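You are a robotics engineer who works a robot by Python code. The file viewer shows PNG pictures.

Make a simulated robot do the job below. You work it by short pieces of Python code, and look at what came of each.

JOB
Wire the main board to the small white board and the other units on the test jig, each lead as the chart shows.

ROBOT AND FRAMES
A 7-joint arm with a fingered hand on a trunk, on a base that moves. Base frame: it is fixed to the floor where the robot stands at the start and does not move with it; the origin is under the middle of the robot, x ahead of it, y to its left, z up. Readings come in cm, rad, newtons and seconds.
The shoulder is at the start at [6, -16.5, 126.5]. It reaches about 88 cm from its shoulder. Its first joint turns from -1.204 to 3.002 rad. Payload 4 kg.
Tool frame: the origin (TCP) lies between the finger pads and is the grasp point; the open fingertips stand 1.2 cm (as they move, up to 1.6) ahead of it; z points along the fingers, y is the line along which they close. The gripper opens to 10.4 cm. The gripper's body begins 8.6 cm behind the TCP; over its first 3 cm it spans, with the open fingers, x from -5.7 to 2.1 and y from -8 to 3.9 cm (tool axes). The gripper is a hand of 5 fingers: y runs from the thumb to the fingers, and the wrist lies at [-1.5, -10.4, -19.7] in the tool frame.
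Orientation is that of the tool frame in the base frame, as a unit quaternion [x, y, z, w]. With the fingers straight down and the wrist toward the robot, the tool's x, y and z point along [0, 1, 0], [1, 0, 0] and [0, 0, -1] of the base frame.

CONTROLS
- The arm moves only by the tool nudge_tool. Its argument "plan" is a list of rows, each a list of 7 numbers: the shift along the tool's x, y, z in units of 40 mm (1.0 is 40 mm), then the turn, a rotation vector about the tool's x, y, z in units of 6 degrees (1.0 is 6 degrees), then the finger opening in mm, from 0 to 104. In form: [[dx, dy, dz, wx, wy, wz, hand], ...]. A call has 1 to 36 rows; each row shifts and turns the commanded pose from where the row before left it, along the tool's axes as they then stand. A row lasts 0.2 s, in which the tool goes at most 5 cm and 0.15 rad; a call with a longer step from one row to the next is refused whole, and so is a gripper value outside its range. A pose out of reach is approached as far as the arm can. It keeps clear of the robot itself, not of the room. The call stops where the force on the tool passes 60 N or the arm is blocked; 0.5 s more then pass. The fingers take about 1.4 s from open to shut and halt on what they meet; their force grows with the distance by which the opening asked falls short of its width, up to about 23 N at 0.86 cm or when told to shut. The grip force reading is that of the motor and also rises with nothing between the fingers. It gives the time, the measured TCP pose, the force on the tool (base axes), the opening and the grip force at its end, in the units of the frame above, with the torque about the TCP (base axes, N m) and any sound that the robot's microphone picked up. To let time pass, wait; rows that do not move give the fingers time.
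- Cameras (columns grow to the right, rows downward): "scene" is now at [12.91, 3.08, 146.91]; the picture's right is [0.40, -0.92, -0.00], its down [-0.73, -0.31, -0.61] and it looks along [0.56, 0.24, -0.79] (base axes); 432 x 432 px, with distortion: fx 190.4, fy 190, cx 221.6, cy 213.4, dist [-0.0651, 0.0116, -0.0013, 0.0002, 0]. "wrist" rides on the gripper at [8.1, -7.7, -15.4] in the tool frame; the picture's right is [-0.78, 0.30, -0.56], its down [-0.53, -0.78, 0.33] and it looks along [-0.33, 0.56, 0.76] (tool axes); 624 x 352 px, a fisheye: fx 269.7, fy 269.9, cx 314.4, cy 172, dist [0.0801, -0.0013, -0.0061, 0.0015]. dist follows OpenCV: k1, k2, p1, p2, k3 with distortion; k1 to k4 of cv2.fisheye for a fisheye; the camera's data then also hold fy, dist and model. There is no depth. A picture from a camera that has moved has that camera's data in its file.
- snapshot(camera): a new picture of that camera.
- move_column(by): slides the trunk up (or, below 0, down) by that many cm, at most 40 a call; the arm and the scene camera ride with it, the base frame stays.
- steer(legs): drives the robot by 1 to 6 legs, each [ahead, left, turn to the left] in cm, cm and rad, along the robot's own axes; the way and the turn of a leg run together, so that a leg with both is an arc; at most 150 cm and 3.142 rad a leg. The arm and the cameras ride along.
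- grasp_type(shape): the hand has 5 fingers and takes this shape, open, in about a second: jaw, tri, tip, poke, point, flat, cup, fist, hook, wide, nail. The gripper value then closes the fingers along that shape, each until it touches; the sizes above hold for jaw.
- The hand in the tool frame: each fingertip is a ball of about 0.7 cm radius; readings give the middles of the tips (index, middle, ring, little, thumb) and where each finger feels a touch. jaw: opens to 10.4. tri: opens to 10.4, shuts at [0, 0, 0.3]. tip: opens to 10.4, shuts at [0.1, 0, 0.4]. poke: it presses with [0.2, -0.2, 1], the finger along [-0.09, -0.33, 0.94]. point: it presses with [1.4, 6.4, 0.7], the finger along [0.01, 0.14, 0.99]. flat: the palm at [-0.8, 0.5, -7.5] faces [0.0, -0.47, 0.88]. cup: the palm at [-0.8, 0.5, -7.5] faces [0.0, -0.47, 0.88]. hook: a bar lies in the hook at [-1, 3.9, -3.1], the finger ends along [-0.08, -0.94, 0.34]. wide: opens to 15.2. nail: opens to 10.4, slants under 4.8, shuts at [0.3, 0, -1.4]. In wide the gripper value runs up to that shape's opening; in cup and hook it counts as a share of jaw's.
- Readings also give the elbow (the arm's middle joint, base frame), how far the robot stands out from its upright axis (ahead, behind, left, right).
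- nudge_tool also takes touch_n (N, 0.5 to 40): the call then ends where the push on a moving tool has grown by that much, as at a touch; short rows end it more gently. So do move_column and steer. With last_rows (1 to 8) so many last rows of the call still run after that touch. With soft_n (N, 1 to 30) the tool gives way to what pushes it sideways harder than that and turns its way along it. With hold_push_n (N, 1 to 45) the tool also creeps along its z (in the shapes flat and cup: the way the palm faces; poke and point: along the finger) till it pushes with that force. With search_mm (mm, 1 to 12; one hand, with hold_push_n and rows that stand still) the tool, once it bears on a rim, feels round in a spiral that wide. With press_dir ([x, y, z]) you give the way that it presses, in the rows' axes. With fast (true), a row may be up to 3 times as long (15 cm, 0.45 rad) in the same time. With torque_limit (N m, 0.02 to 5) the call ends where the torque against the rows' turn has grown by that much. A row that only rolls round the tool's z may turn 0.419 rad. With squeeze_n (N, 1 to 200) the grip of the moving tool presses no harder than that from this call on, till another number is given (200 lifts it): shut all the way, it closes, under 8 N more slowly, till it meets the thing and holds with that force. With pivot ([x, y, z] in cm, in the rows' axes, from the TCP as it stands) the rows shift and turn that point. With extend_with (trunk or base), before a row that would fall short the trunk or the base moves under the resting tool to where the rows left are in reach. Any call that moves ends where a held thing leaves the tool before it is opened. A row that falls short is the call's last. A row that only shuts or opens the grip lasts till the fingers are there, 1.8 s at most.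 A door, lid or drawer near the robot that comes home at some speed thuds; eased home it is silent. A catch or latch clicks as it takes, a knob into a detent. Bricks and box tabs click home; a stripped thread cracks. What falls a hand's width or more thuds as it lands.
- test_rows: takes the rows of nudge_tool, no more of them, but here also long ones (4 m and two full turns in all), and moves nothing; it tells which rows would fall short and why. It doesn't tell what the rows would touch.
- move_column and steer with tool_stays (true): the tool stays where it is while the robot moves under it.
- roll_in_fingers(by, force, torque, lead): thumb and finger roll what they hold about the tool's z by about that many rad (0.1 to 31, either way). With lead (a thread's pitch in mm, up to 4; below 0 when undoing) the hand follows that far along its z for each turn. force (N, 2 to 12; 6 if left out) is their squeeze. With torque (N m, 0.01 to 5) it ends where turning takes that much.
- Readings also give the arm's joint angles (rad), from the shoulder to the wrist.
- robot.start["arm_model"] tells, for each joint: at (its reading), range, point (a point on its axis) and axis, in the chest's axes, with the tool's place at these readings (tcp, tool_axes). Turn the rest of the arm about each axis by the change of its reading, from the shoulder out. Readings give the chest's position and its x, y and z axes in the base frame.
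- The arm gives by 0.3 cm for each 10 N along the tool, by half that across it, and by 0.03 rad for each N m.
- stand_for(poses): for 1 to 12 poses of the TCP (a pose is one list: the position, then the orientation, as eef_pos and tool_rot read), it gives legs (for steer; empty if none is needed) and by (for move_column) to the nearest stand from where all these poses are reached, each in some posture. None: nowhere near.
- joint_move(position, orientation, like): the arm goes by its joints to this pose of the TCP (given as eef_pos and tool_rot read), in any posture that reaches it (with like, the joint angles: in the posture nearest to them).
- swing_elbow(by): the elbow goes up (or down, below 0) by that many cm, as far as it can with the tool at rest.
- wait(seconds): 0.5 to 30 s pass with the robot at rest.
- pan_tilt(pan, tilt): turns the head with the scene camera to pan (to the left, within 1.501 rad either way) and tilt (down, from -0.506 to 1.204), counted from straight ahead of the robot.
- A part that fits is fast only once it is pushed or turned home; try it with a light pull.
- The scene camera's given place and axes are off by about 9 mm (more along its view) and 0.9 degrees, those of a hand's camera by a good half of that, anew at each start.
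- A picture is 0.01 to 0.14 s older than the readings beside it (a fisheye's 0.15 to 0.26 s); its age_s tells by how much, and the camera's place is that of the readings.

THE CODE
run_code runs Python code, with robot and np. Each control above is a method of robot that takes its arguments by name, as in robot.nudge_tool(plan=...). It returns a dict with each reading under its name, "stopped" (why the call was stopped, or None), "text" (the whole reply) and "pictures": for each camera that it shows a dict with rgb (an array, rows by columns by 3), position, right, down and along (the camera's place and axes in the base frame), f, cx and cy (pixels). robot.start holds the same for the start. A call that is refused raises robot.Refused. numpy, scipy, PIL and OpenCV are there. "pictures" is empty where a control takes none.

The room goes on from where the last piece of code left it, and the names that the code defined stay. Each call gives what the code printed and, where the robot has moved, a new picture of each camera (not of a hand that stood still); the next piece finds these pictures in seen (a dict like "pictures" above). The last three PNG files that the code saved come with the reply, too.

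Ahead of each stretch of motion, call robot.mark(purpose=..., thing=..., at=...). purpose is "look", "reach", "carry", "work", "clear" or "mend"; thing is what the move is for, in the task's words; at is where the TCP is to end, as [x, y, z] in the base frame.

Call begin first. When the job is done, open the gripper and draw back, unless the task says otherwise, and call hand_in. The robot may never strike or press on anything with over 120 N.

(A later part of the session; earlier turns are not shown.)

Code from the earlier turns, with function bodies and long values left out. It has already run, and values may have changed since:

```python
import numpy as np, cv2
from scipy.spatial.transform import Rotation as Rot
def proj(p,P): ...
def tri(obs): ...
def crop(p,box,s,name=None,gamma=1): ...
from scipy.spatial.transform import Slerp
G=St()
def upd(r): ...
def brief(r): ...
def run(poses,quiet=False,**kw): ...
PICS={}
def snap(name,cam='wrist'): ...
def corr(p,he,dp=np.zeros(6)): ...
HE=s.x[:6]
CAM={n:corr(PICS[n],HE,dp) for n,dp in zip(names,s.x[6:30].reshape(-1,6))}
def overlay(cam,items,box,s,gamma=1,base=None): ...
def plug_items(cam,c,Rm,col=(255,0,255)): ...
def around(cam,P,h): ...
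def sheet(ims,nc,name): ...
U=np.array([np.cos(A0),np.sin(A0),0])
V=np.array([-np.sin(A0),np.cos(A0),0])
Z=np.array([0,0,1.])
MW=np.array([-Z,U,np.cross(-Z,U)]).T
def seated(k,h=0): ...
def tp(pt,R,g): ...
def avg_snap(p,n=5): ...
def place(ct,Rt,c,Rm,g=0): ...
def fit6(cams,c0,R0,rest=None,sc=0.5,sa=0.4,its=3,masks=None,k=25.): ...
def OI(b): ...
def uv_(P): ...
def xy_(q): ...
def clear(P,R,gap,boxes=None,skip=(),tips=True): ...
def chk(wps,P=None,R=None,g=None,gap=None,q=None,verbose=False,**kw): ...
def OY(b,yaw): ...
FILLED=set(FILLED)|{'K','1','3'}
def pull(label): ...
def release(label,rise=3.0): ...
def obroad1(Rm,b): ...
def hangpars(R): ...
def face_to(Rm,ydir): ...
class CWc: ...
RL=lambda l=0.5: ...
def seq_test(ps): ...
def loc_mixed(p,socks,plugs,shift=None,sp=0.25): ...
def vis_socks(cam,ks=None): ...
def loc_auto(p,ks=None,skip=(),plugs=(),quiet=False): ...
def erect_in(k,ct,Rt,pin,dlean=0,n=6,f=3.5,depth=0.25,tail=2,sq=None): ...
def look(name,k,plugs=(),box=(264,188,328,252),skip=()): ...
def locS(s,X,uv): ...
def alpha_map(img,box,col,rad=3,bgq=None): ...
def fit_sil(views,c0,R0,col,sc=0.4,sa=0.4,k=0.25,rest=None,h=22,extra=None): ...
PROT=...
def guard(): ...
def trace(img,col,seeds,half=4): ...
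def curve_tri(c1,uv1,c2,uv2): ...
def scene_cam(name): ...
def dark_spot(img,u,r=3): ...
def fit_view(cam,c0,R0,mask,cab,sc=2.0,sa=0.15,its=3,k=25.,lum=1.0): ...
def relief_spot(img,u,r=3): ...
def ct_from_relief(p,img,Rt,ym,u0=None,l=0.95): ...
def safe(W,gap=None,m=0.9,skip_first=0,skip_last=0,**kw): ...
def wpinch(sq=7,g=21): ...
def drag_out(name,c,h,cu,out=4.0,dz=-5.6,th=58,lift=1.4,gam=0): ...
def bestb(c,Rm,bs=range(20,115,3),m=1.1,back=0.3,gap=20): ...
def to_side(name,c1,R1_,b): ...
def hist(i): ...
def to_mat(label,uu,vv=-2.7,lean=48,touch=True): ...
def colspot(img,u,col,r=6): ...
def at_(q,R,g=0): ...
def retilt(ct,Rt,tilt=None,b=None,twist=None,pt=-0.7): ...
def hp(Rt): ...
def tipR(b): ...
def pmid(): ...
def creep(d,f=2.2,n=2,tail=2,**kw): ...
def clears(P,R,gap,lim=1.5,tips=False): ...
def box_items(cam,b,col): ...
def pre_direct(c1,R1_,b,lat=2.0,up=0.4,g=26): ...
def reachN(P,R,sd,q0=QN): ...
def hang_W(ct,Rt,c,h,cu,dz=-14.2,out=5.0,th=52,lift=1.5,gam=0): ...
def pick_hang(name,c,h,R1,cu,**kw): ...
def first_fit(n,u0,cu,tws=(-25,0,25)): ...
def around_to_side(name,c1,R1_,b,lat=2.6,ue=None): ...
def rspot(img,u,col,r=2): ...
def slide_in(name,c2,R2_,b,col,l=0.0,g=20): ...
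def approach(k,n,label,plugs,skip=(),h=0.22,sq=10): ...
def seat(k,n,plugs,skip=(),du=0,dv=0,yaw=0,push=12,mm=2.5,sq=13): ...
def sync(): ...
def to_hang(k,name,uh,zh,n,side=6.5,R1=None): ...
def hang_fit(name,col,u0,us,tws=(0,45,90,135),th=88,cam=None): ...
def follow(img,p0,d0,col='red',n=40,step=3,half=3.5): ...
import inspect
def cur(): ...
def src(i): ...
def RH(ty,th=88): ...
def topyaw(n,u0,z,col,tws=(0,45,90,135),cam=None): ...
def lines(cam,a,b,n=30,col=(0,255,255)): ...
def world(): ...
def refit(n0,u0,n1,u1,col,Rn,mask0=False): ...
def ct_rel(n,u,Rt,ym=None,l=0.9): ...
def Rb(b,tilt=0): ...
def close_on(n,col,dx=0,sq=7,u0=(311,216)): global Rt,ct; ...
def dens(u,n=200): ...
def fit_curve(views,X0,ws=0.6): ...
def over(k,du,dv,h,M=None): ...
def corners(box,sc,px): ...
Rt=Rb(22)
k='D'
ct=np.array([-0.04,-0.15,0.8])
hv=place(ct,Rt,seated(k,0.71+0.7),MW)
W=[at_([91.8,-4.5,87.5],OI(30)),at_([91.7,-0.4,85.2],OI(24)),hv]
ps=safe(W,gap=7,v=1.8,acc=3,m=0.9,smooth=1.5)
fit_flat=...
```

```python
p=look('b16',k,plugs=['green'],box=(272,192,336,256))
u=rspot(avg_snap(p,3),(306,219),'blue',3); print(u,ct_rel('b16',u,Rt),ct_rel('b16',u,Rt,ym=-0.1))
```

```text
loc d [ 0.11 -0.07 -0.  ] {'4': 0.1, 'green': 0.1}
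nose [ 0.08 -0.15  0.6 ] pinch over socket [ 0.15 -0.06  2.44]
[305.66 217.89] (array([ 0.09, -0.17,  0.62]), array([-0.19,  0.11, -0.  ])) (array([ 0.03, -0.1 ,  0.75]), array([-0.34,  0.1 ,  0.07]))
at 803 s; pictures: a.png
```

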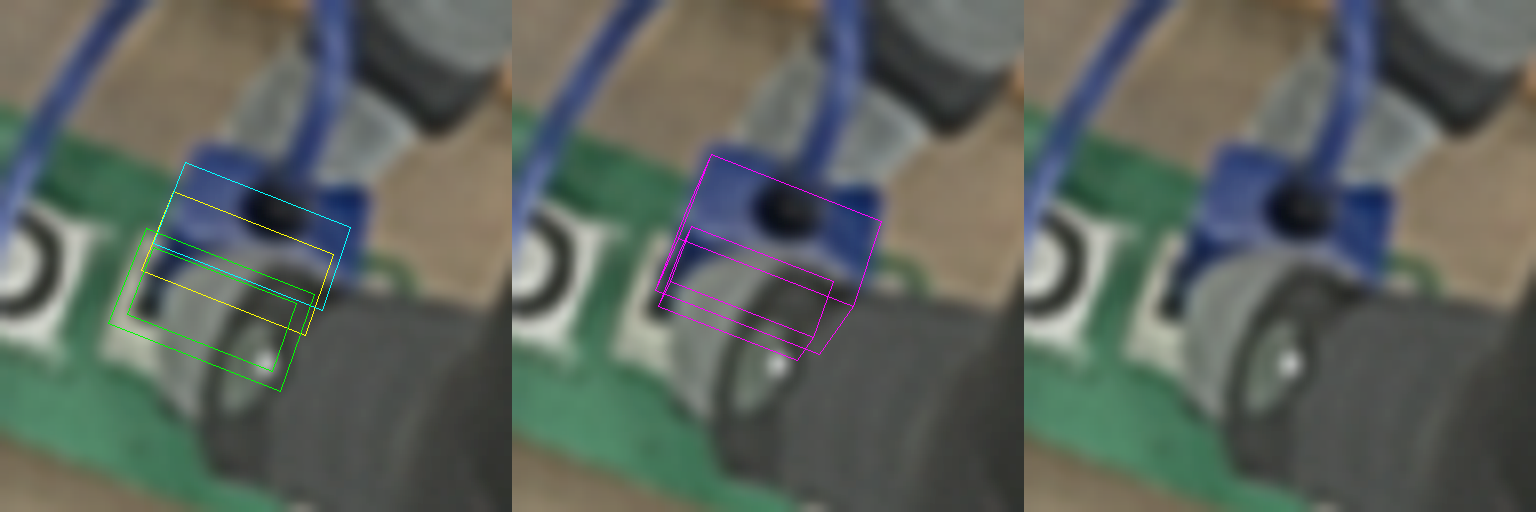

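```python
Rt=tipR(22); print(hp(Rt)); Rt=retilt(ct,Rt,tilt=-5.5,twist=6)[1]; print(hp(Rt))
ct,pp=ct_rel('b16',u,Rt,ym=-0.13); print(ct,pp)
p=approach(k,'b17',"blue lead, plug into socket D",['green'],h=0.25)
```

```text
b 22.0 tilt -6.8 twist 8.0
b 21.8 tilt -5.5 twist 6.0
[-0.02 -0.13  0.87] [-0.46  0.08  0.09]
t 804.1 | eef_pos [91.56, 4.67, 83.73] | tool_rot [0.019, 0.981, 0.049, -0.185] | wrist_force [0.0, -0.4, 0.4] | wrist_torque [-0.02, 0.02, 0.01] | finger_gap 0.25 | grip_force 9.8 | joint angles [-0.147, 1.063, -0.674, 1.545, 0.054, -0.04, 1.398] | elbow [106.87, -29.64, 122.72]
   >> None ['touch: [[0.1, 0.4, 0.43], -, -, -, [0.06, -0.48, 0.34]]', "joints allow a turn about the tool's z of: [3.316, -5.236]"]
   err [-0.17  0.04  0.11] [-0.4  -0.29  0.12]
[[0.26, 0.78, 0.44], [-0.92, -0.3, -5.85], [-2.56, -0.5, -6.52], [-3.76, -0.63, -7.03], [0.02, -1.15, 0.25]]
loc d [-0.06 -0.1   0.03] {'green': 0.0}
nose [-0.08 -0.08  0.29] pinch over socket [-0.   -0.03  2.17]
at 804 s; pictures: scene, wrist, a.png
```

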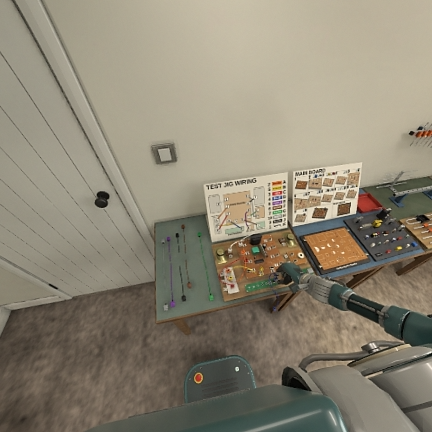

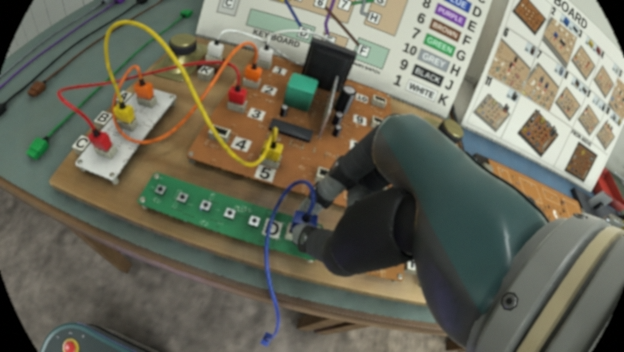

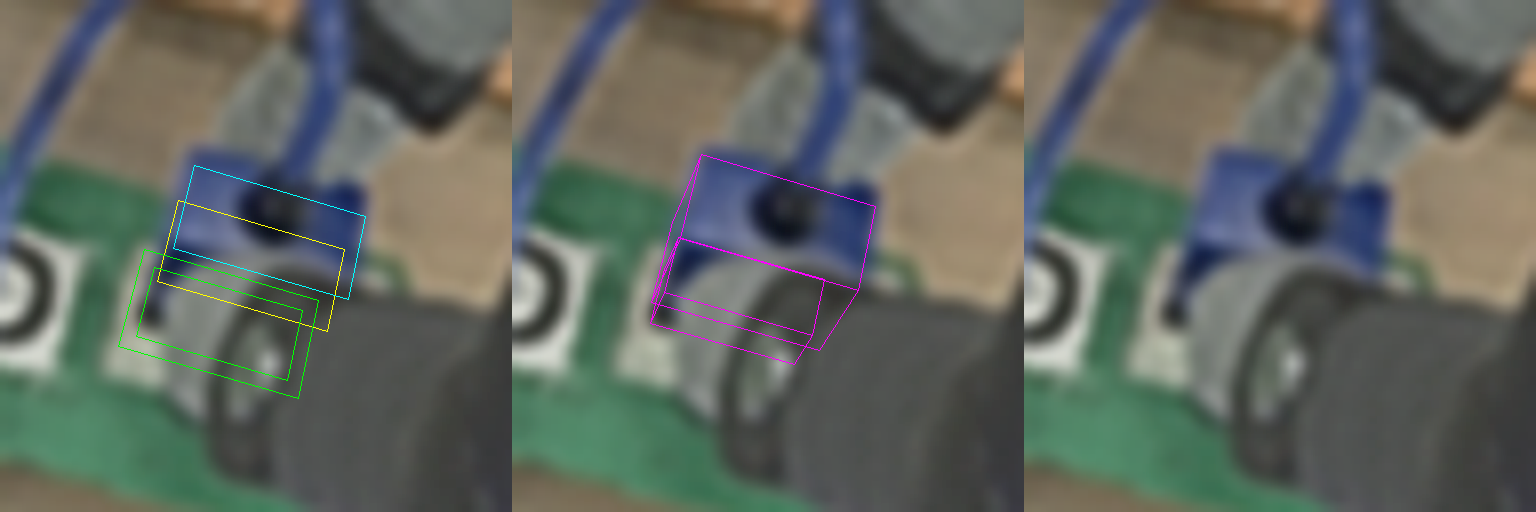

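```python
ok=seat(k,'b18',['green'],du=0.0,dv=0.06,yaw=-3); print(ok)
```

```text
down [91.6, 4.7, 83.04] [0.6, -0.6, 1.6] False
t 812.6 | eef_pos [91.69, 4.62, 82.28] | tool_rot [0.037, 0.978, 0.054, -0.197] | wrist_force [0.2, -1.8, 3.9] | wrist_torque [-0.05, 0.01, 0.01] | finger_gap 0.26 | grip_force 12.9 | joint angles [-0.157, 1.012, -0.649, 1.487, 0.059, -0.01, 1.386] | elbow [105.74, -29.96, 121.12]
   >> stopped in row 6: it sank and bears again, or is held from two sides; the commanded pose is now the measured one ['mean force: [-0.36, -0.32, 6.21]', 'touch: [[0.14, 0.49, 0.43], -, -, -, [0.19, -0.51, 0.28]]', "joints allow a turn about the tool's z of: [3.491, -5.236]", 'the tool went since the first touch: [-0.02, 0.03, -0.51]', 'heard: snap', 'stopped in row 6: it sank and bears again, or is held from two sides; the commanded pose is now the measured one']
[[0.07, 0.77, 0.48], [-0.92, -0.3, -5.85], [-2.56, -0.5, -6.52], [-3.76, -0.63, -7.03], [0.05, -0.98, 0.31]]
loc d [ 0.14 -0.07 -0.03] {'9': 0.0, 'green': 0.0}
nose [ 0.01 -0.06 -1.07] pinch over socket [0.07 0.   0.87]
True
at 813 s; pictures: scene, wrist, a.png
```

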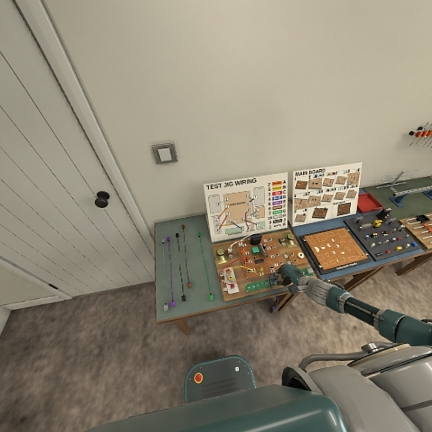

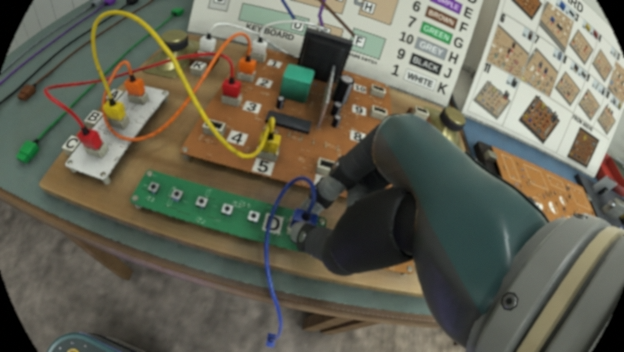

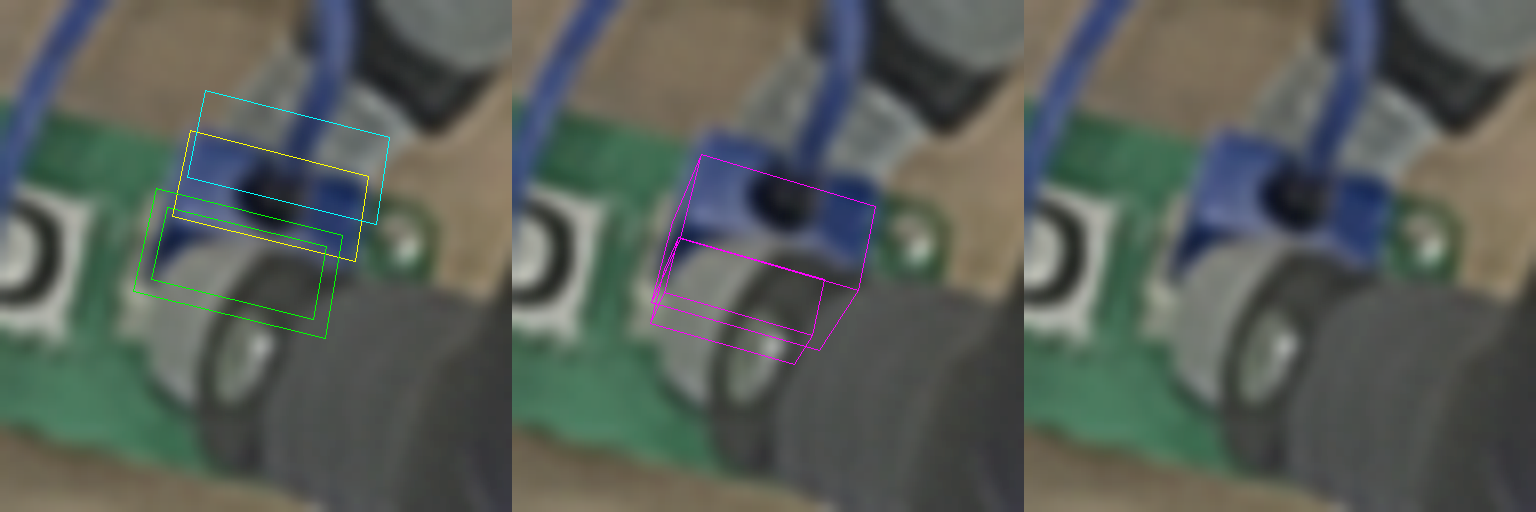

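```python
FILLED.add(k); sync(); r=pull('blue lead, plug in socket D')
p=snap('tmp'); p=snap('b19'); s=snap('sb19','scene'); sheet([crop(p,(240,290,310,352),10,gamma=0.8),crop(s,(250,285,300,335),12,gamma=0.8)],2,'b.png')
```

```text
t 814.1 | eef_pos [91.68, 4.7, 82.62] | tool_rot [0.037, 0.978, 0.053, -0.196] | wrist_force [-0.9, -0.4, -7.3] | wrist_torque [-0.02, -0.04, -0.02] | finger_gap 0.21 | grip_force 12.8 | joint angles [-0.168, 1.019, -0.639, 1.506, 0.061, -0.024, 1.384] | elbow [105.78, -30.29, 121.5]
   >> None ['touch: [[0.09, 0.46, 0.32], -, -, -, [0.05, -0.45, 0.36]]', "joints allow a turn about the tool's z of: [3.491, -5.236]"]
at 814 s; pictures: scene, wrist, b.png
```

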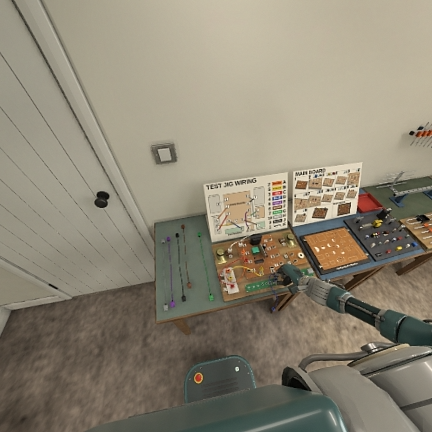

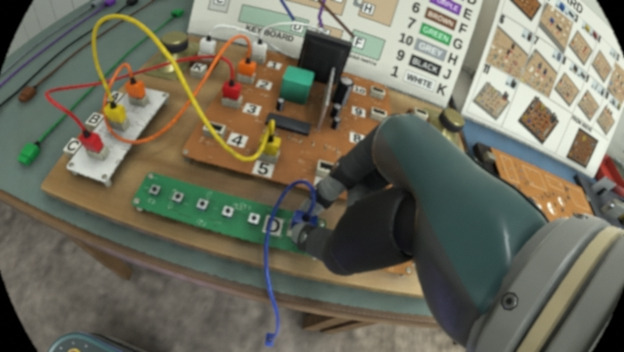

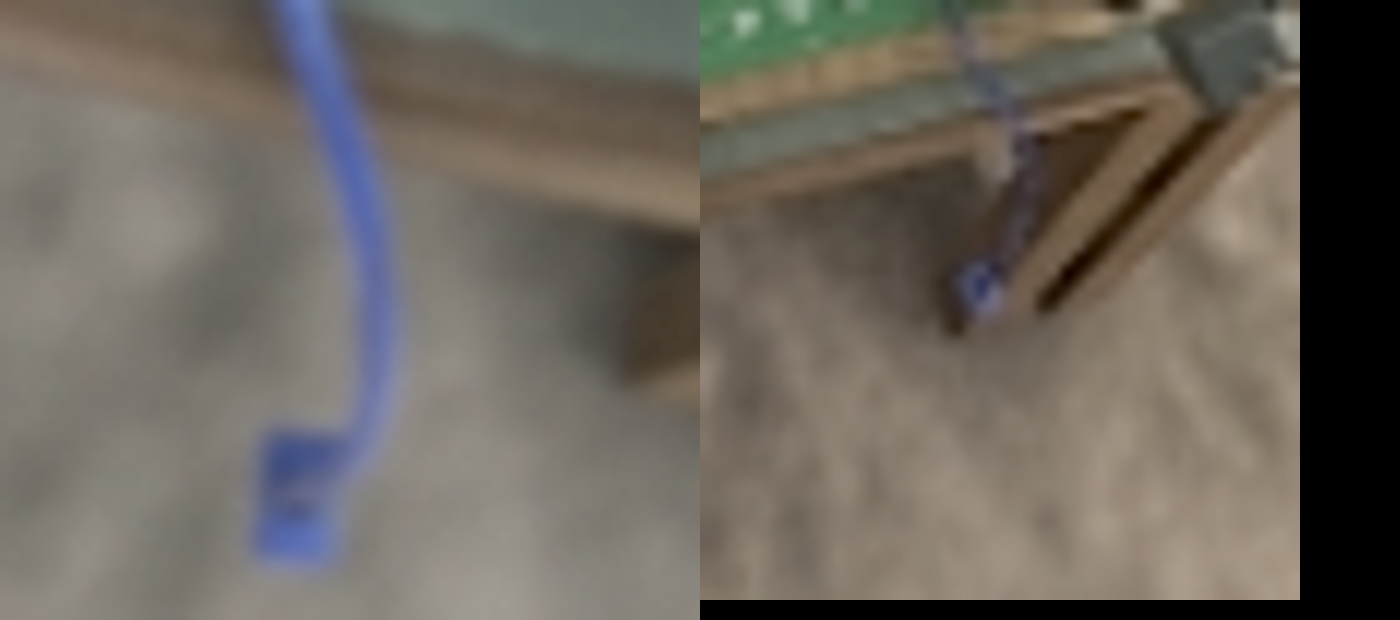

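```python
cam=loc_auto(PICS['b19'],skip=['D'],plugs=['green']); res=hang_fit('b19','blue',(269.5,340),(273.3,309),tws=(60,90,120),cam=cam)
e,c1,R1_=min(res,key=lambda t:t[0])
```

```text
loc d [ 0.09 -0.09  0.04] {'9': 0.1, 'green': 0.0}
scene shift [-0.4 -0.4]
tri [92.55 -6.73 62.12] [array([-0.3, -0.7]), array([0.2, 0.1])]
60 [92.54 -6.82 62.1 ] droop 82 gam 57 t-yaw -89 t_z -0.11 3.08
90 [92.53 -6.89 62.11] droop 86 gam 29 t-yaw -87 t_z -0.04 2.39
120 [92.57 -6.67 62.12] droop 81 gam 157 t-yaw -84 t_z -0.05 2.69
at 814 s; pictures: a.png
```

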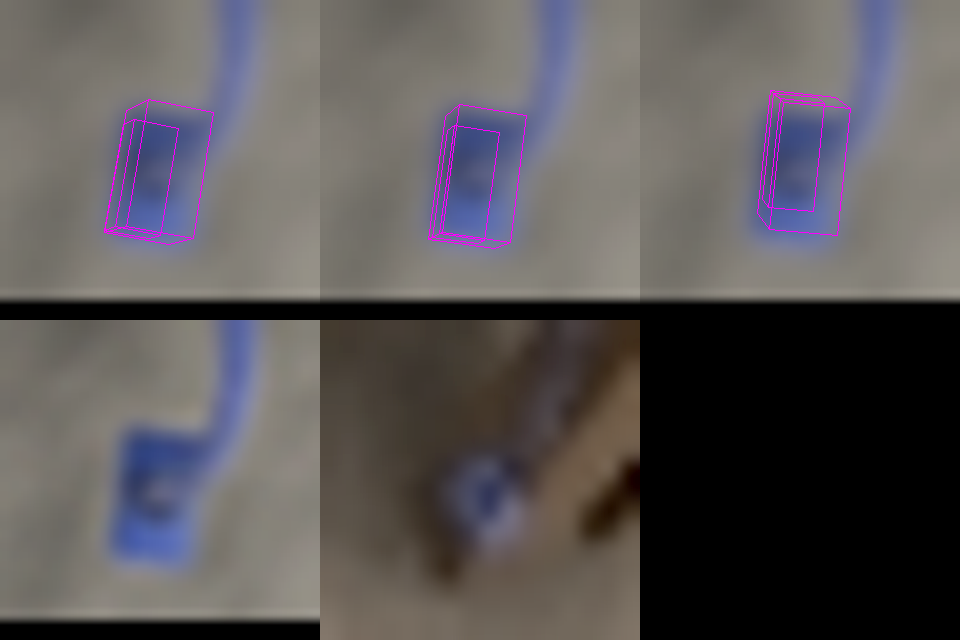

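```python
for ty in (-87,-80,-72):
    print(ty,[(b,)+clear(*tp(xy_([92.5,-6.9,60.5]),obroad1(face_to(RH(ty),V+2*U),b),20))[:2] for b in (15,20,25,30)])
c19=cam; c15=loc_auto(PICS['b15'],plugs=['green']); 
uy=follow(PICS['b19']['rgb'],(111,100),(-0.5,-1),'yellow',n=90,step=3.5,half=4); uy2=follow(PICS['b15']['rgb'],(204,90),(-0.4,-1),'yellow',n=66,step=3,half=3)
s12=scene_cam('sb12') if False else scene_cam('sb19')
uy3=follow(PICS['b2']['rgb'],(345,97),(1,-0.35),'yellow',n=50,step=3,half=3.5); cb2=corr(PICS['b2'],HE)
X0=np.array([xy_(q) for q in [[73.3,5.5,83],[73.6,5.8,86],[74.5,6.2,89],[77,6,91],[80,5.5,89.5],[82.5,4.8,86.5],[85,3.5,83.5],[86.8,3.3,82.5],[87.5,5,84],[87.54,6.5,83]]])
XY_,cst=fit_curve([(c19,uy[:78],1),(c15,uy2[:60],1),(cb2,uy3,0.7)],X0,ws=0.4); print(cst); print(uv_(XY_).round(1)[::2])
sheet([overlay(c19,[((0,255,255),[q]) for q in proj(c19,XY_)]+[((255,0,0),[q]) for q in uy],(70,0,310,190),4,0.8),overlay(c15,[((0,255,255),[q]) for q in proj(c15,XY_)]+[((255,0,0),[q]) for q in uy2],(180,20,340,150),6,0.8)],2,'a.png')
```

```text
-87 [(15, -1.82, 'slab'), (20, -1.25, 'slab'), (25, 0.15, 'slab'), (30, 1.67, 'slab')]
-80 [(15, -1.79, 'slab'), (20, -0.51, 'slab'), (25, 1.0, 'slab'), (30, 2.52, 'slab')]
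-72 [(15, -1.01, 'slab'), (20, 0.48, 'slab'), (25, 1.98, 'slab'), (30, 3.47, 'slab')]
loc d [-0.03 -0.03  0.02] {'green': 0.0}
scene shift [-0.4 -0.4]
28.755846491357424
[[73.2  5.7 82.9]
 [72.9  5.8 84.6]
 [72.8  5.8 86.4]
 [72.8  5.8 88.2]
 [73.3  5.9 89.6]
 [74.2  6.2 90.6]
 [75.6  6.3 90.9]
 [77.4  6.  90.7]
 [79.2  5.4 90.1]
 [80.7  4.8 89.1]
 [81.6  4.4 87.8]
 [82.6  4.1 86.4]
 [83.8  3.5 85.2]
 [85.1  3.  84.3]
 [86.1  2.7 84.1]
 [86.9  2.7 84.2]
 [87.8  3.2 84.3]
 [88.5  4.  84.3]
 [88.7  5.  84. ]
 [88.2  6.  83.4]]
at 814 s; pictures: a.png
```

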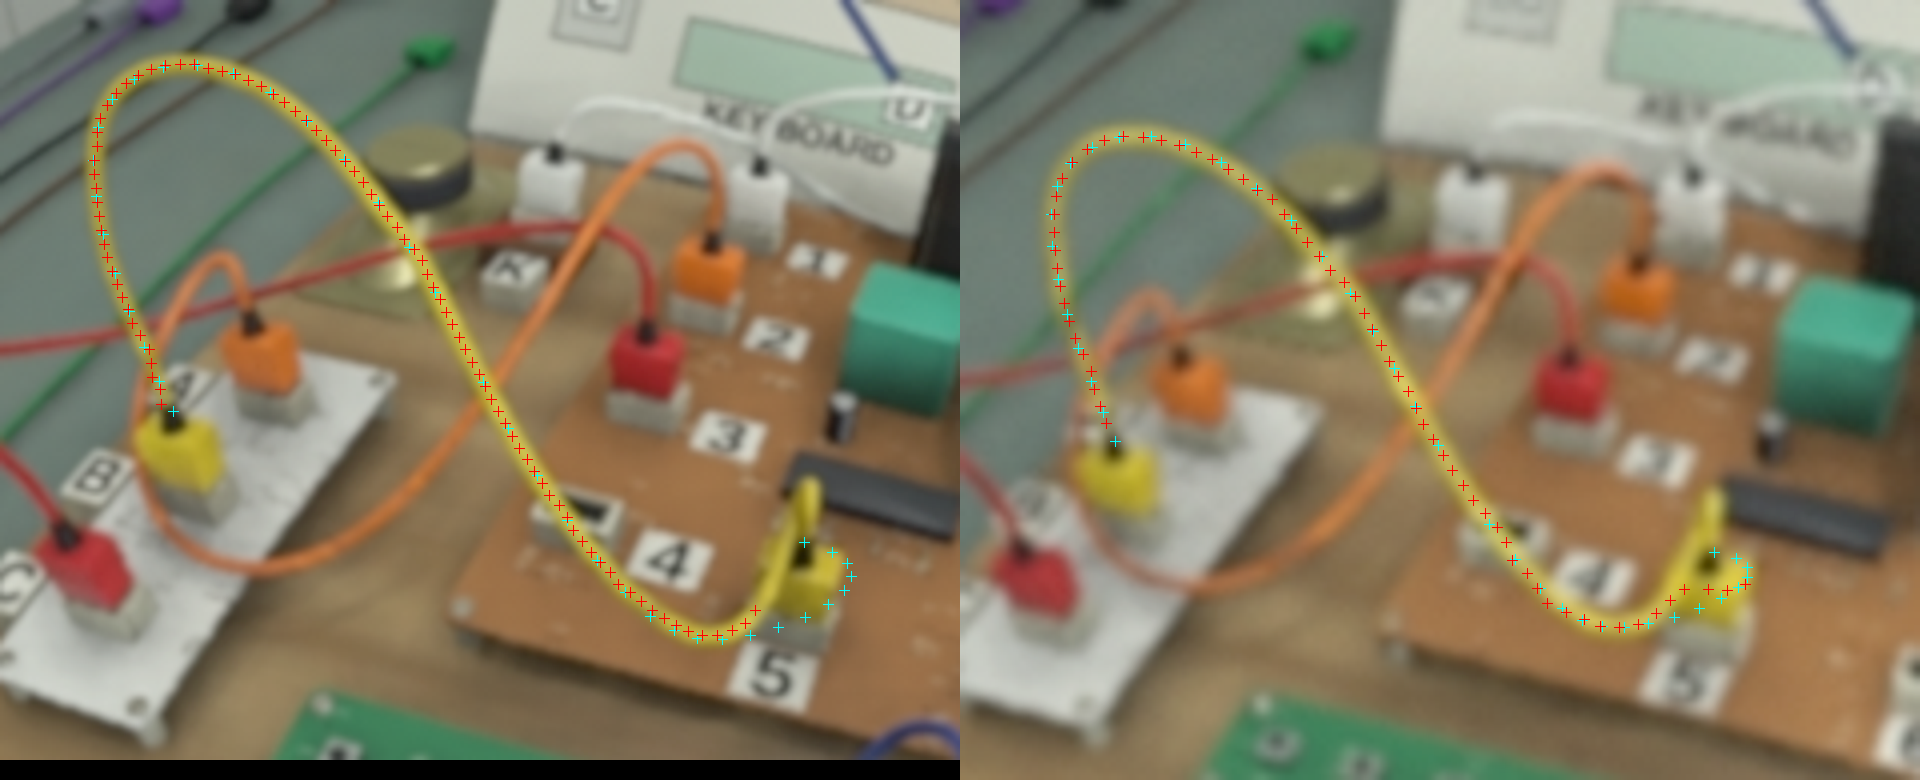

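```python
sync(); q=uv_(G.P); R1=OY(27,-80); sl=Slerp([0,1],Rot.concatenate([G.R,R1]))
W=[(G.P+1.5*Z+1.2*U,sl(0.08),16),(xy_([q[0]+4,q[1]-2.5,86]),sl(0.3),20),(xy_([96.5,-9,85]),sl(0.7),24),(xy_([95,-13.5,79]),sl(0.95),26),(xy_([93.8,-13.5,72]),R1,26)]
G.g=15; ps=safe(W,m=1.0,skip_first=3,smooth=2); chk(W); G.g=0
print([clear(W[-1][0]-dz*Z,R1,26)[0] for dz in (0,3,6,9)])
if ps:
    r=run(release('blue lead, plug in socket D'),quiet=True)
    robot.mark(purpose="reach",thing="blue lead, free plug",at=xy_([92.5,-6.9,61]).tolist())
    r=run(ps,touch_n=6); r=upd(robot.move_column(by=-7)); brief(r); sync(); p=snap('tmp'); p=snap('b20'); s=snap('sb20','scene'); sheet([crop(p,(180,120,380,320),4,gamma=0.8),crop(s,(250,280,330,350),10,gamma=0.8)],2,'a.png')
```

```text
rows 14 clear [-0.12, 0.45, 1.99, 3.49, 3.95, 4.42, 5.38, 6.27, 6.17, 6.58, 7.4, 7.9, 8.27, 8.41] every row is in reach OK
rows 14 clear [-0.12, 0.45, 1.99, 3.49, 3.95, 4.42, 5.38, 6.27, 6.17, 6.58, 7.4, 7.9, 8.27, 8.41] min (-0.12, 'SD', [0.0, -1.6, 0.4]) arm (16.6, 'recv2') ik 0.0 margin 0.28 q [-0.48 -0.12  0.42  1.41 -0.8  -0.29  1.83]
[8.41, 8.94, 9, 8.4]
t 828.8 | eef_pos [94.69, -9.09, 72.26] | tool_rot [0.607, 0.76, 0.147, -0.182] | wrist_force [0.2, 0.0, -0.1] | wrist_torque [0.0, -0.01, -0.04] | finger_gap 2.24 | grip_force 0.0 | joint angles [-0.545, 0.101, 0.147, 1.421, -0.909, -0.471, 2.234] | elbow [81.51, -44.78, 110.66]
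   >> None ["joints allow a turn about the tool's z of: [3.84, -0.175]"]
   err [ 0.36 -0.01  0.26] [ 0.08 -0.13  0.05]
t 830.2 | eef_pos [94.55, -9.13, 65.32] | tool_rot [0.607, 0.76, 0.147, -0.182] | wrist_force [-0.2, -0.3, 0.8] | wrist_torque [-0.01, -0.01, -0.01] | finger_gap 2.24 | grip_force 0.0 | joint angles [-0.545, 0.101, 0.147, 1.422, -0.908, -0.471, 2.231] | elbow [81.25, -44.91, 103.58]
at 830 s; pictures: scene, wrist, a.png
```

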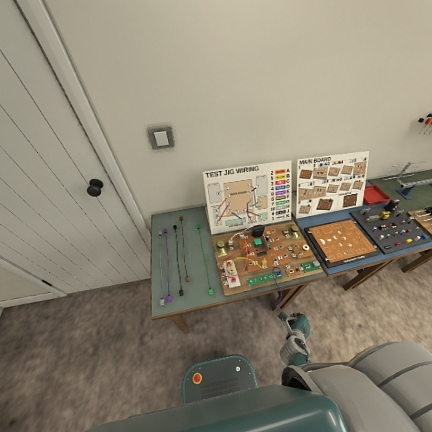

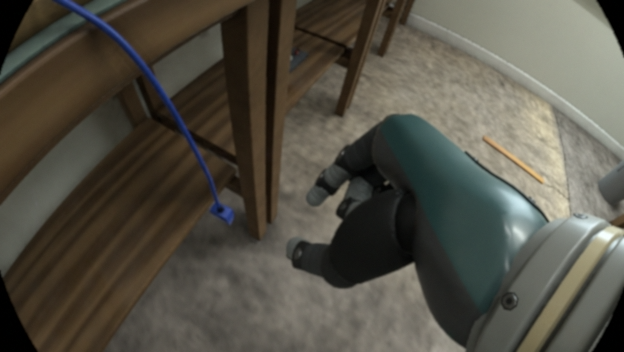

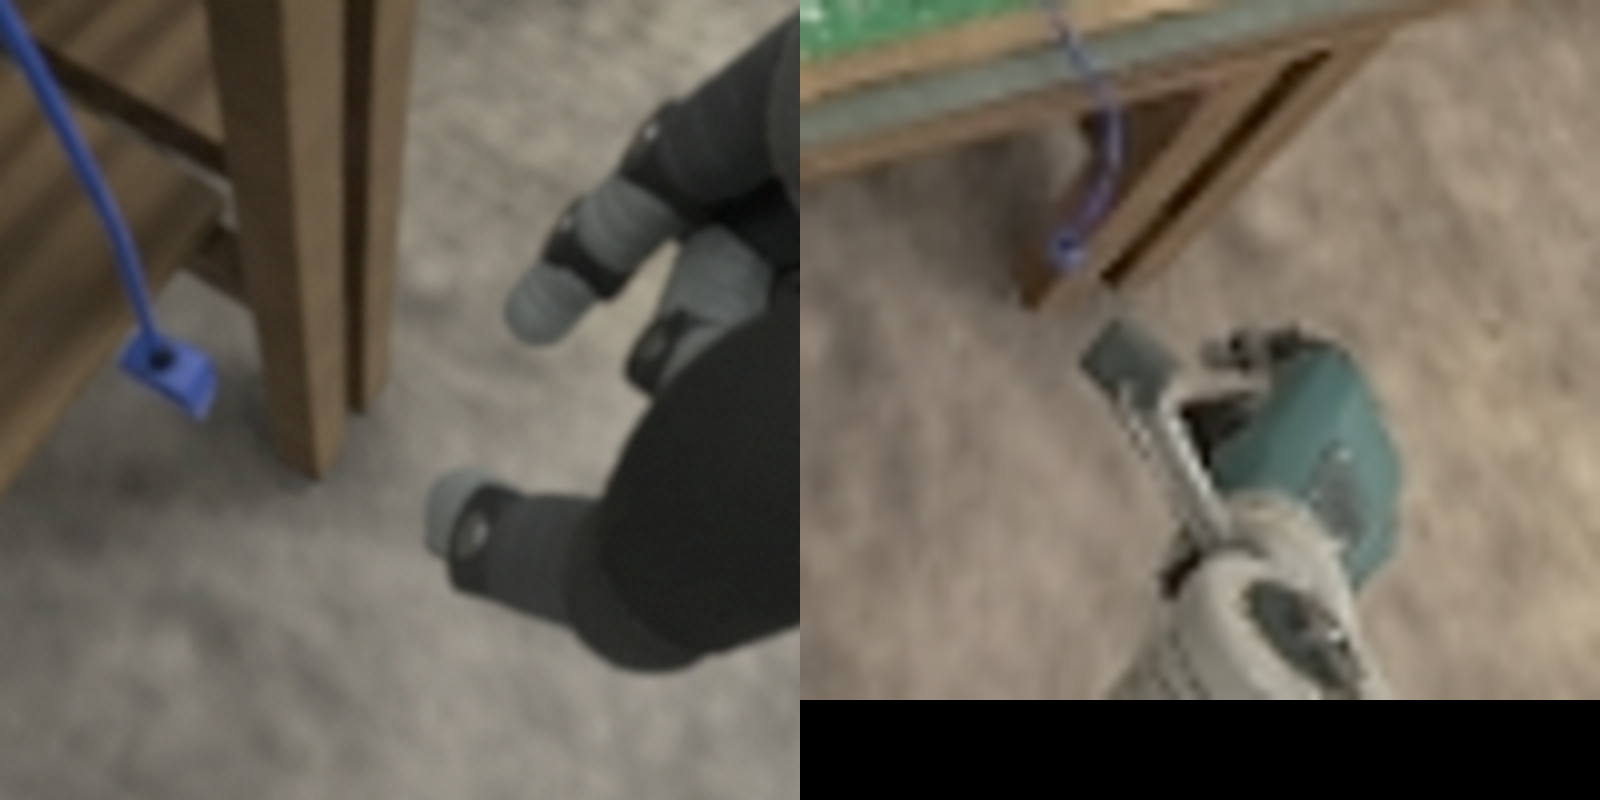

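```python
p=PICS['b20']; cam=corr(p,HE); cam['rgb']=avg_snap(p,3).astype(np.uint8); CAM['b20']=cam
u1=rspot(cam['rgb'],(220,209),'blue',2); s=scene_cam('sb20')
for nm,cc in (('loc',CAM['b19']),('kin',corr(PICS['b19'],HE))):
    X1,e=tri([(cc,(269.3,339.7)),(cam,u1)]); print(nm,uv_(X1-0.9*Z),e)
X1,e=tri([(s,(276.8,304.3)),(cam,u1)]); print('scene',uv_(X1-0.9*Z),e)
X1,e=tri([(CAM['b19'],(269.3,339.7)),(cam,u1)])
c1,R1_,e=fit6([cam],X1-0.9*Z,RH(-85),sc=0.15,sa=0.2); print(uv_(c1),hangpars(R1_),e)
overlay(cam,plug_items(cam,c1,R1_),around(cam,c1,22),10,0.7).save('a.png')
for ty in (-85,-78,-72):
    print(ty,[(b,)+clear(*tp(c1,obroad1(face_to(RH(ty),V+2*U),b),20))[:2] for b in (20,24,28,32)])
```

```text
scene shift [-0.4 -0.4]
loc [92.36 -6.87 61.62] [array([-1.1, -0.9]), array([ 2., -1.])]
kin [92.36 -6.77 61.46] [array([-0.8, -0.6]), array([ 1.4, -0.7])]
scene [92.08 -7.19 62.78] [array([-0.4,  0.2]), array([ 0.9, -2.5])]
[92.44 -6.62 61.54] droop 82 gam -119 t-yaw 87 t_z -0.12 4.139839866860597
-85 [(20, -0.35, 'slab'), (24, 0.46, 'slab'), (28, 1.48, 'slab'), (32, 2.58, 'slab')]
-78 [(20, 0.14, 'slab'), (24, 1.16, 'slab'), (28, 2.25, 'slab'), (32, 3.38, 'slab')]
-72 [(20, 0.73, 'slab'), (24, 1.81, 'slab'), (28, 2.92, 'slab'), (32, 4.04, 'slab')]
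at 830 s; pictures: a.png
```

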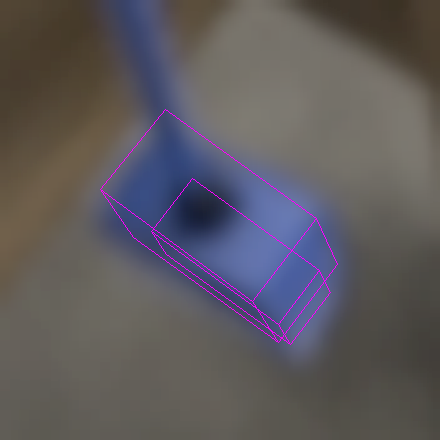

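```python
c1=xy_([92.4,-6.8,61.7]); Rn=face_to(RH(-85,89),V+2*U); pre,Rg,wv=pre_direct(c1,Rn,28,lat=2.4); print(uv_(pre[0]))
ps=safe([pre],m=1.2,v=1.8)
if ps:
    r=run(ps,touch_n=5); p=snap('tmp'); p=snap('b21'); crop(p,(230,150,390,290),5,'b.png',gamma=0.8)
    ub=proj(corr(p,HE),c1+0.9*Z)[0]; print(ub); c2,R2_,c3,R3=refit('b20',(220,209),'b21',ub,'blue',Rn)
```

```text
[92.71 -9.39 62.44]
rows 5 clear [8.87, 7.54, 5.76, 4.43, 3.98] every row is in reach OK
t 832.9 | eef_pos [93.15, -5.01, 62.29] | tool_rot [0.642, 0.728, 0.151, -0.187] | wrist_force [-0.1, 0.1, -0.3] | wrist_torque [0.0, 0.0, 0.05] | finger_gap 2.24 | grip_force 0.0 | joint angles [-0.389, 0.157, -0.009, 1.253, -0.942, -0.607, 2.45] | elbow [83.17, -39.86, 101.56]
   >> None ["joints allow a turn about the tool's z of: [3.665, -0.698]"]
   err [ 0.1   0.01 -0.15] [-0.23  0.13 -0.22]
[272.11 207.37]
[219.71 209.55] [270.39 210.66] [92.2  -6.76 61.54] [array([-0. ,  0.2]), array([ 0. , -0.3])]
[92.41 -6.67 61.51] droop 78 gam -122 t-yaw -90 t_z -0.18 6.639838263726445
single [92.48 -6.71 61.34] droop 80 gam -96 t-yaw -89 t_z -0.17 5.1731541657072775
at 833 s; pictures: scene, wrist, b.png, a.png
```

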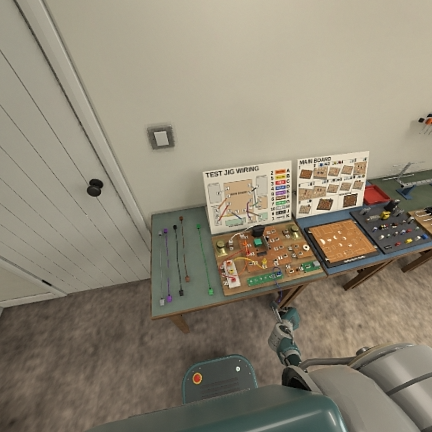

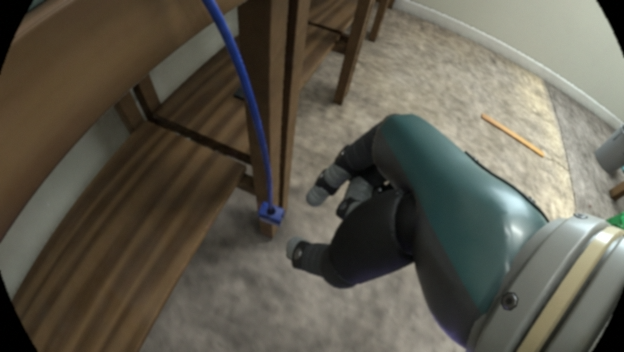

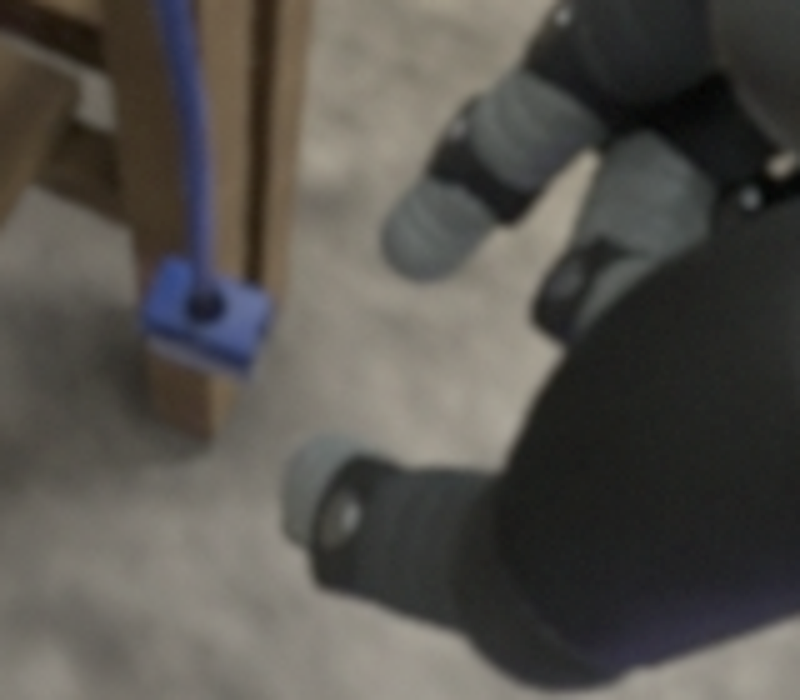

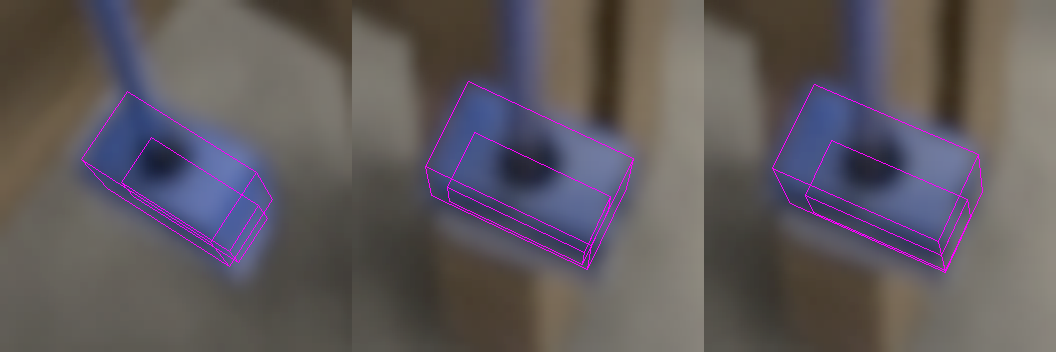

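```python
c2=xy_([92.26,-6.75,61.52]); R2_=Rot.from_rotvec(np.radians(-2)*V).as_matrix()@face_to(RH(-87,90),V+2*U); print(hangpars(R2_),uv_(R2_[:,0]),clear(*tp(c2,obroad1(R2_,28),20)))
out=slide_in('b22',c2,R2_,28,'blue',l=-0.05)
if out:
    ct,Rt=out; u=rspot(avg_snap(PICS['b22'],3),(306,216),'blue',4); print(u,ct_rel('b22',u,Rt))
```

```text
droop 88 gam -90 t-yaw -87 t_z -0.03 [ 0.03 -0.   -1.  ] (1.12, 'slab', [8.4, -8.1, -16.0])
rows 5 clear [3.58, 2.83, 1.92, 1.33, 1.14] every row is in reach OK
t 834.6 | eef_pos [92.45, -2.59, 61.97] | tool_rot [0.647, 0.723, 0.174, -0.17] | wrist_force [-0.1, 0.1, 0.9] | wrist_torque [0.0, 0.01, -0.01] | finger_gap 2.04 | grip_force 0.1 | joint angles [-0.307, 0.11, -0.005, 1.171, -1.061, -0.653, 2.515] | elbow [81.62, -37.22, 100.62]
   >> None ["joints allow a turn about the tool's z of: [3.84, -3.84]"]
   err [-0.1   0.02  0.05] [0.18 0.21 0.21]
ct [-0.05 -0.15  0.42] pin in plug [-0.05 -0.05 -0.08]
[307.73 217.52] (array([-0.01, -0.18,  0.33]), array([-0.01, -0.02,  0.  ]))
at 835 s; pictures: scene, wrist, a.png
```

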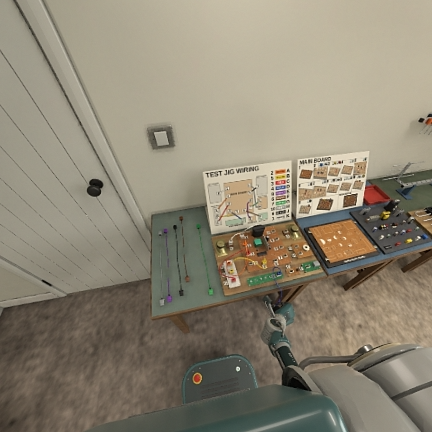

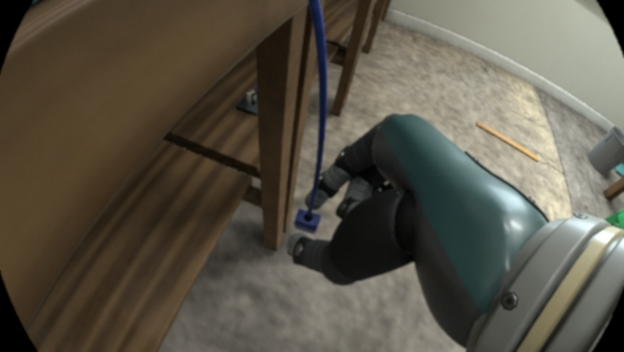

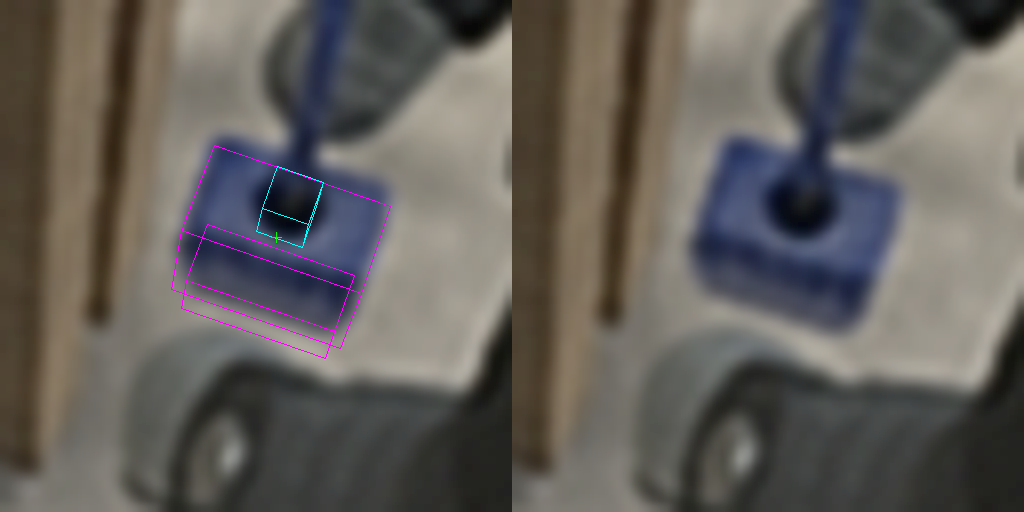

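```python
Rt=Rb(28); close_on('b23','blue',dx=0.0,u0=(308,216))
```

```text
t 835.7 | eef_pos [92.46, -2.6, 61.97] | tool_rot [0.647, 0.723, 0.174, -0.17] | wrist_force [1.1, -0.2, -0.8] | wrist_torque [0.01, -0.01, -0.02] | finger_gap 0.45 | grip_force 6.4 | joint angles [-0.309, 0.112, -0.005, 1.171, -1.063, -0.653, 2.515] | elbow [81.62, -37.22, 100.62]
   >> None ['mean force: [0.09, -0.02, -0.16]', 'touch: [[0.15, 0.45, 0.39], -, -, -, [0.02, -0.5, 0.3]]', "joints allow a turn about the tool's z of: [3.84, -3.84]"]
[[0.09, 0.99, 0.39], [-0.86, -0.36, -4.89], [-2.48, -0.68, -5.66], [-3.62, -0.76, -6.31], [-0.01, -1.04, 0.32]]
[305.9  219.24] ct [-0.26 -0.03  1.03] pin in plug [-0.74  0.05 -0.  ] b 28.0 tilt -0.6 twist 5.1
at 836 s; pictures: scene, wrist, a.png
```

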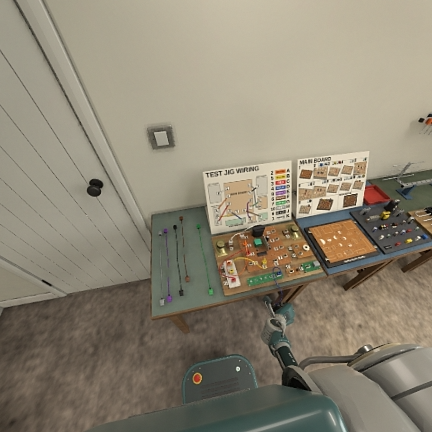

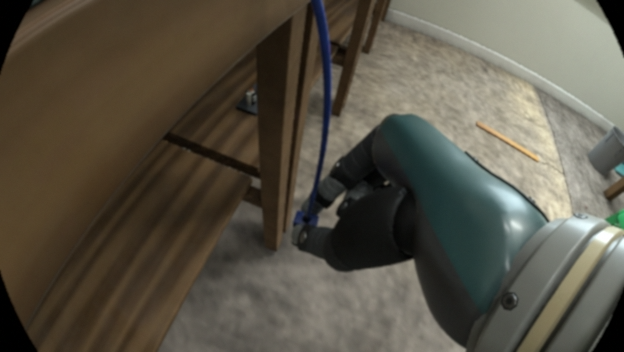

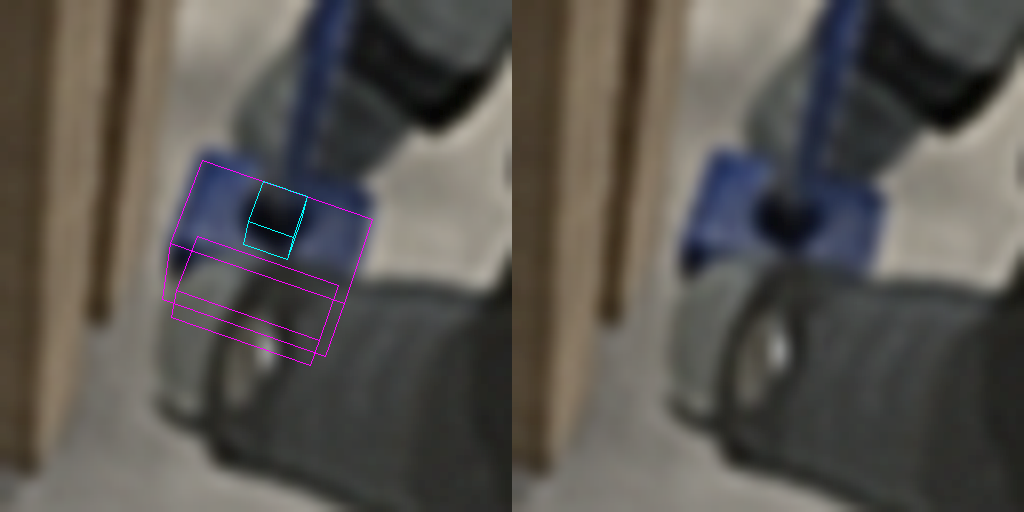

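```python
sync(); d=0.42*Rt[:,0]
robot.mark(purpose="mend",thing="blue lead, free plug, pinch lower",at=(G.P+G.R.apply(d)).tolist())
r=upd(robot.nudge_tool(plan=[[0,0,0,0,0,0,15]]+[list(map(float,d/8))+[0,0,0,15]]*2,touch_n=4)); G.g=15
close_on('b24','blue',dx=0.0,u0=(308,216))
```

```text
t 838.6 | eef_pos [92.48, -2.45, 61.45] | tool_rot [0.647, 0.723, 0.174, -0.17] | wrist_force [-0.2, -0.2, -0.4] | wrist_torque [-0.03, -0.03, -0.04] | finger_gap 0.33 | grip_force 6.7 | joint angles [-0.297, 0.108, -0.007, 1.145, -1.08, -0.646, 2.536] | elbow [81.31, -36.84, 100.53]
   >> None ['mean force: [0.05, -0.07, 0.0]', 'touch: [[0.08, 0.42, 0.41], -, -, -, [0.0, -0.48, 0.37]]', "joints allow a turn about the tool's z of: [3.84, -3.84]"]
[[0.05, 0.79, 0.53], [-0.95, -0.27, -5.09], [-2.49, -0.72, -5.96], [-3.5, -0.81, -6.6], [0.01, -1.03, 0.28]]
[307.32 217.73] ct [-0.08 -0.12  0.52] pin in plug [-0.15 -0.04 -0.  ] b 28.0 tilt -4.5 twist 5.0
at 839 s; pictures: scene, wrist, a.png
```

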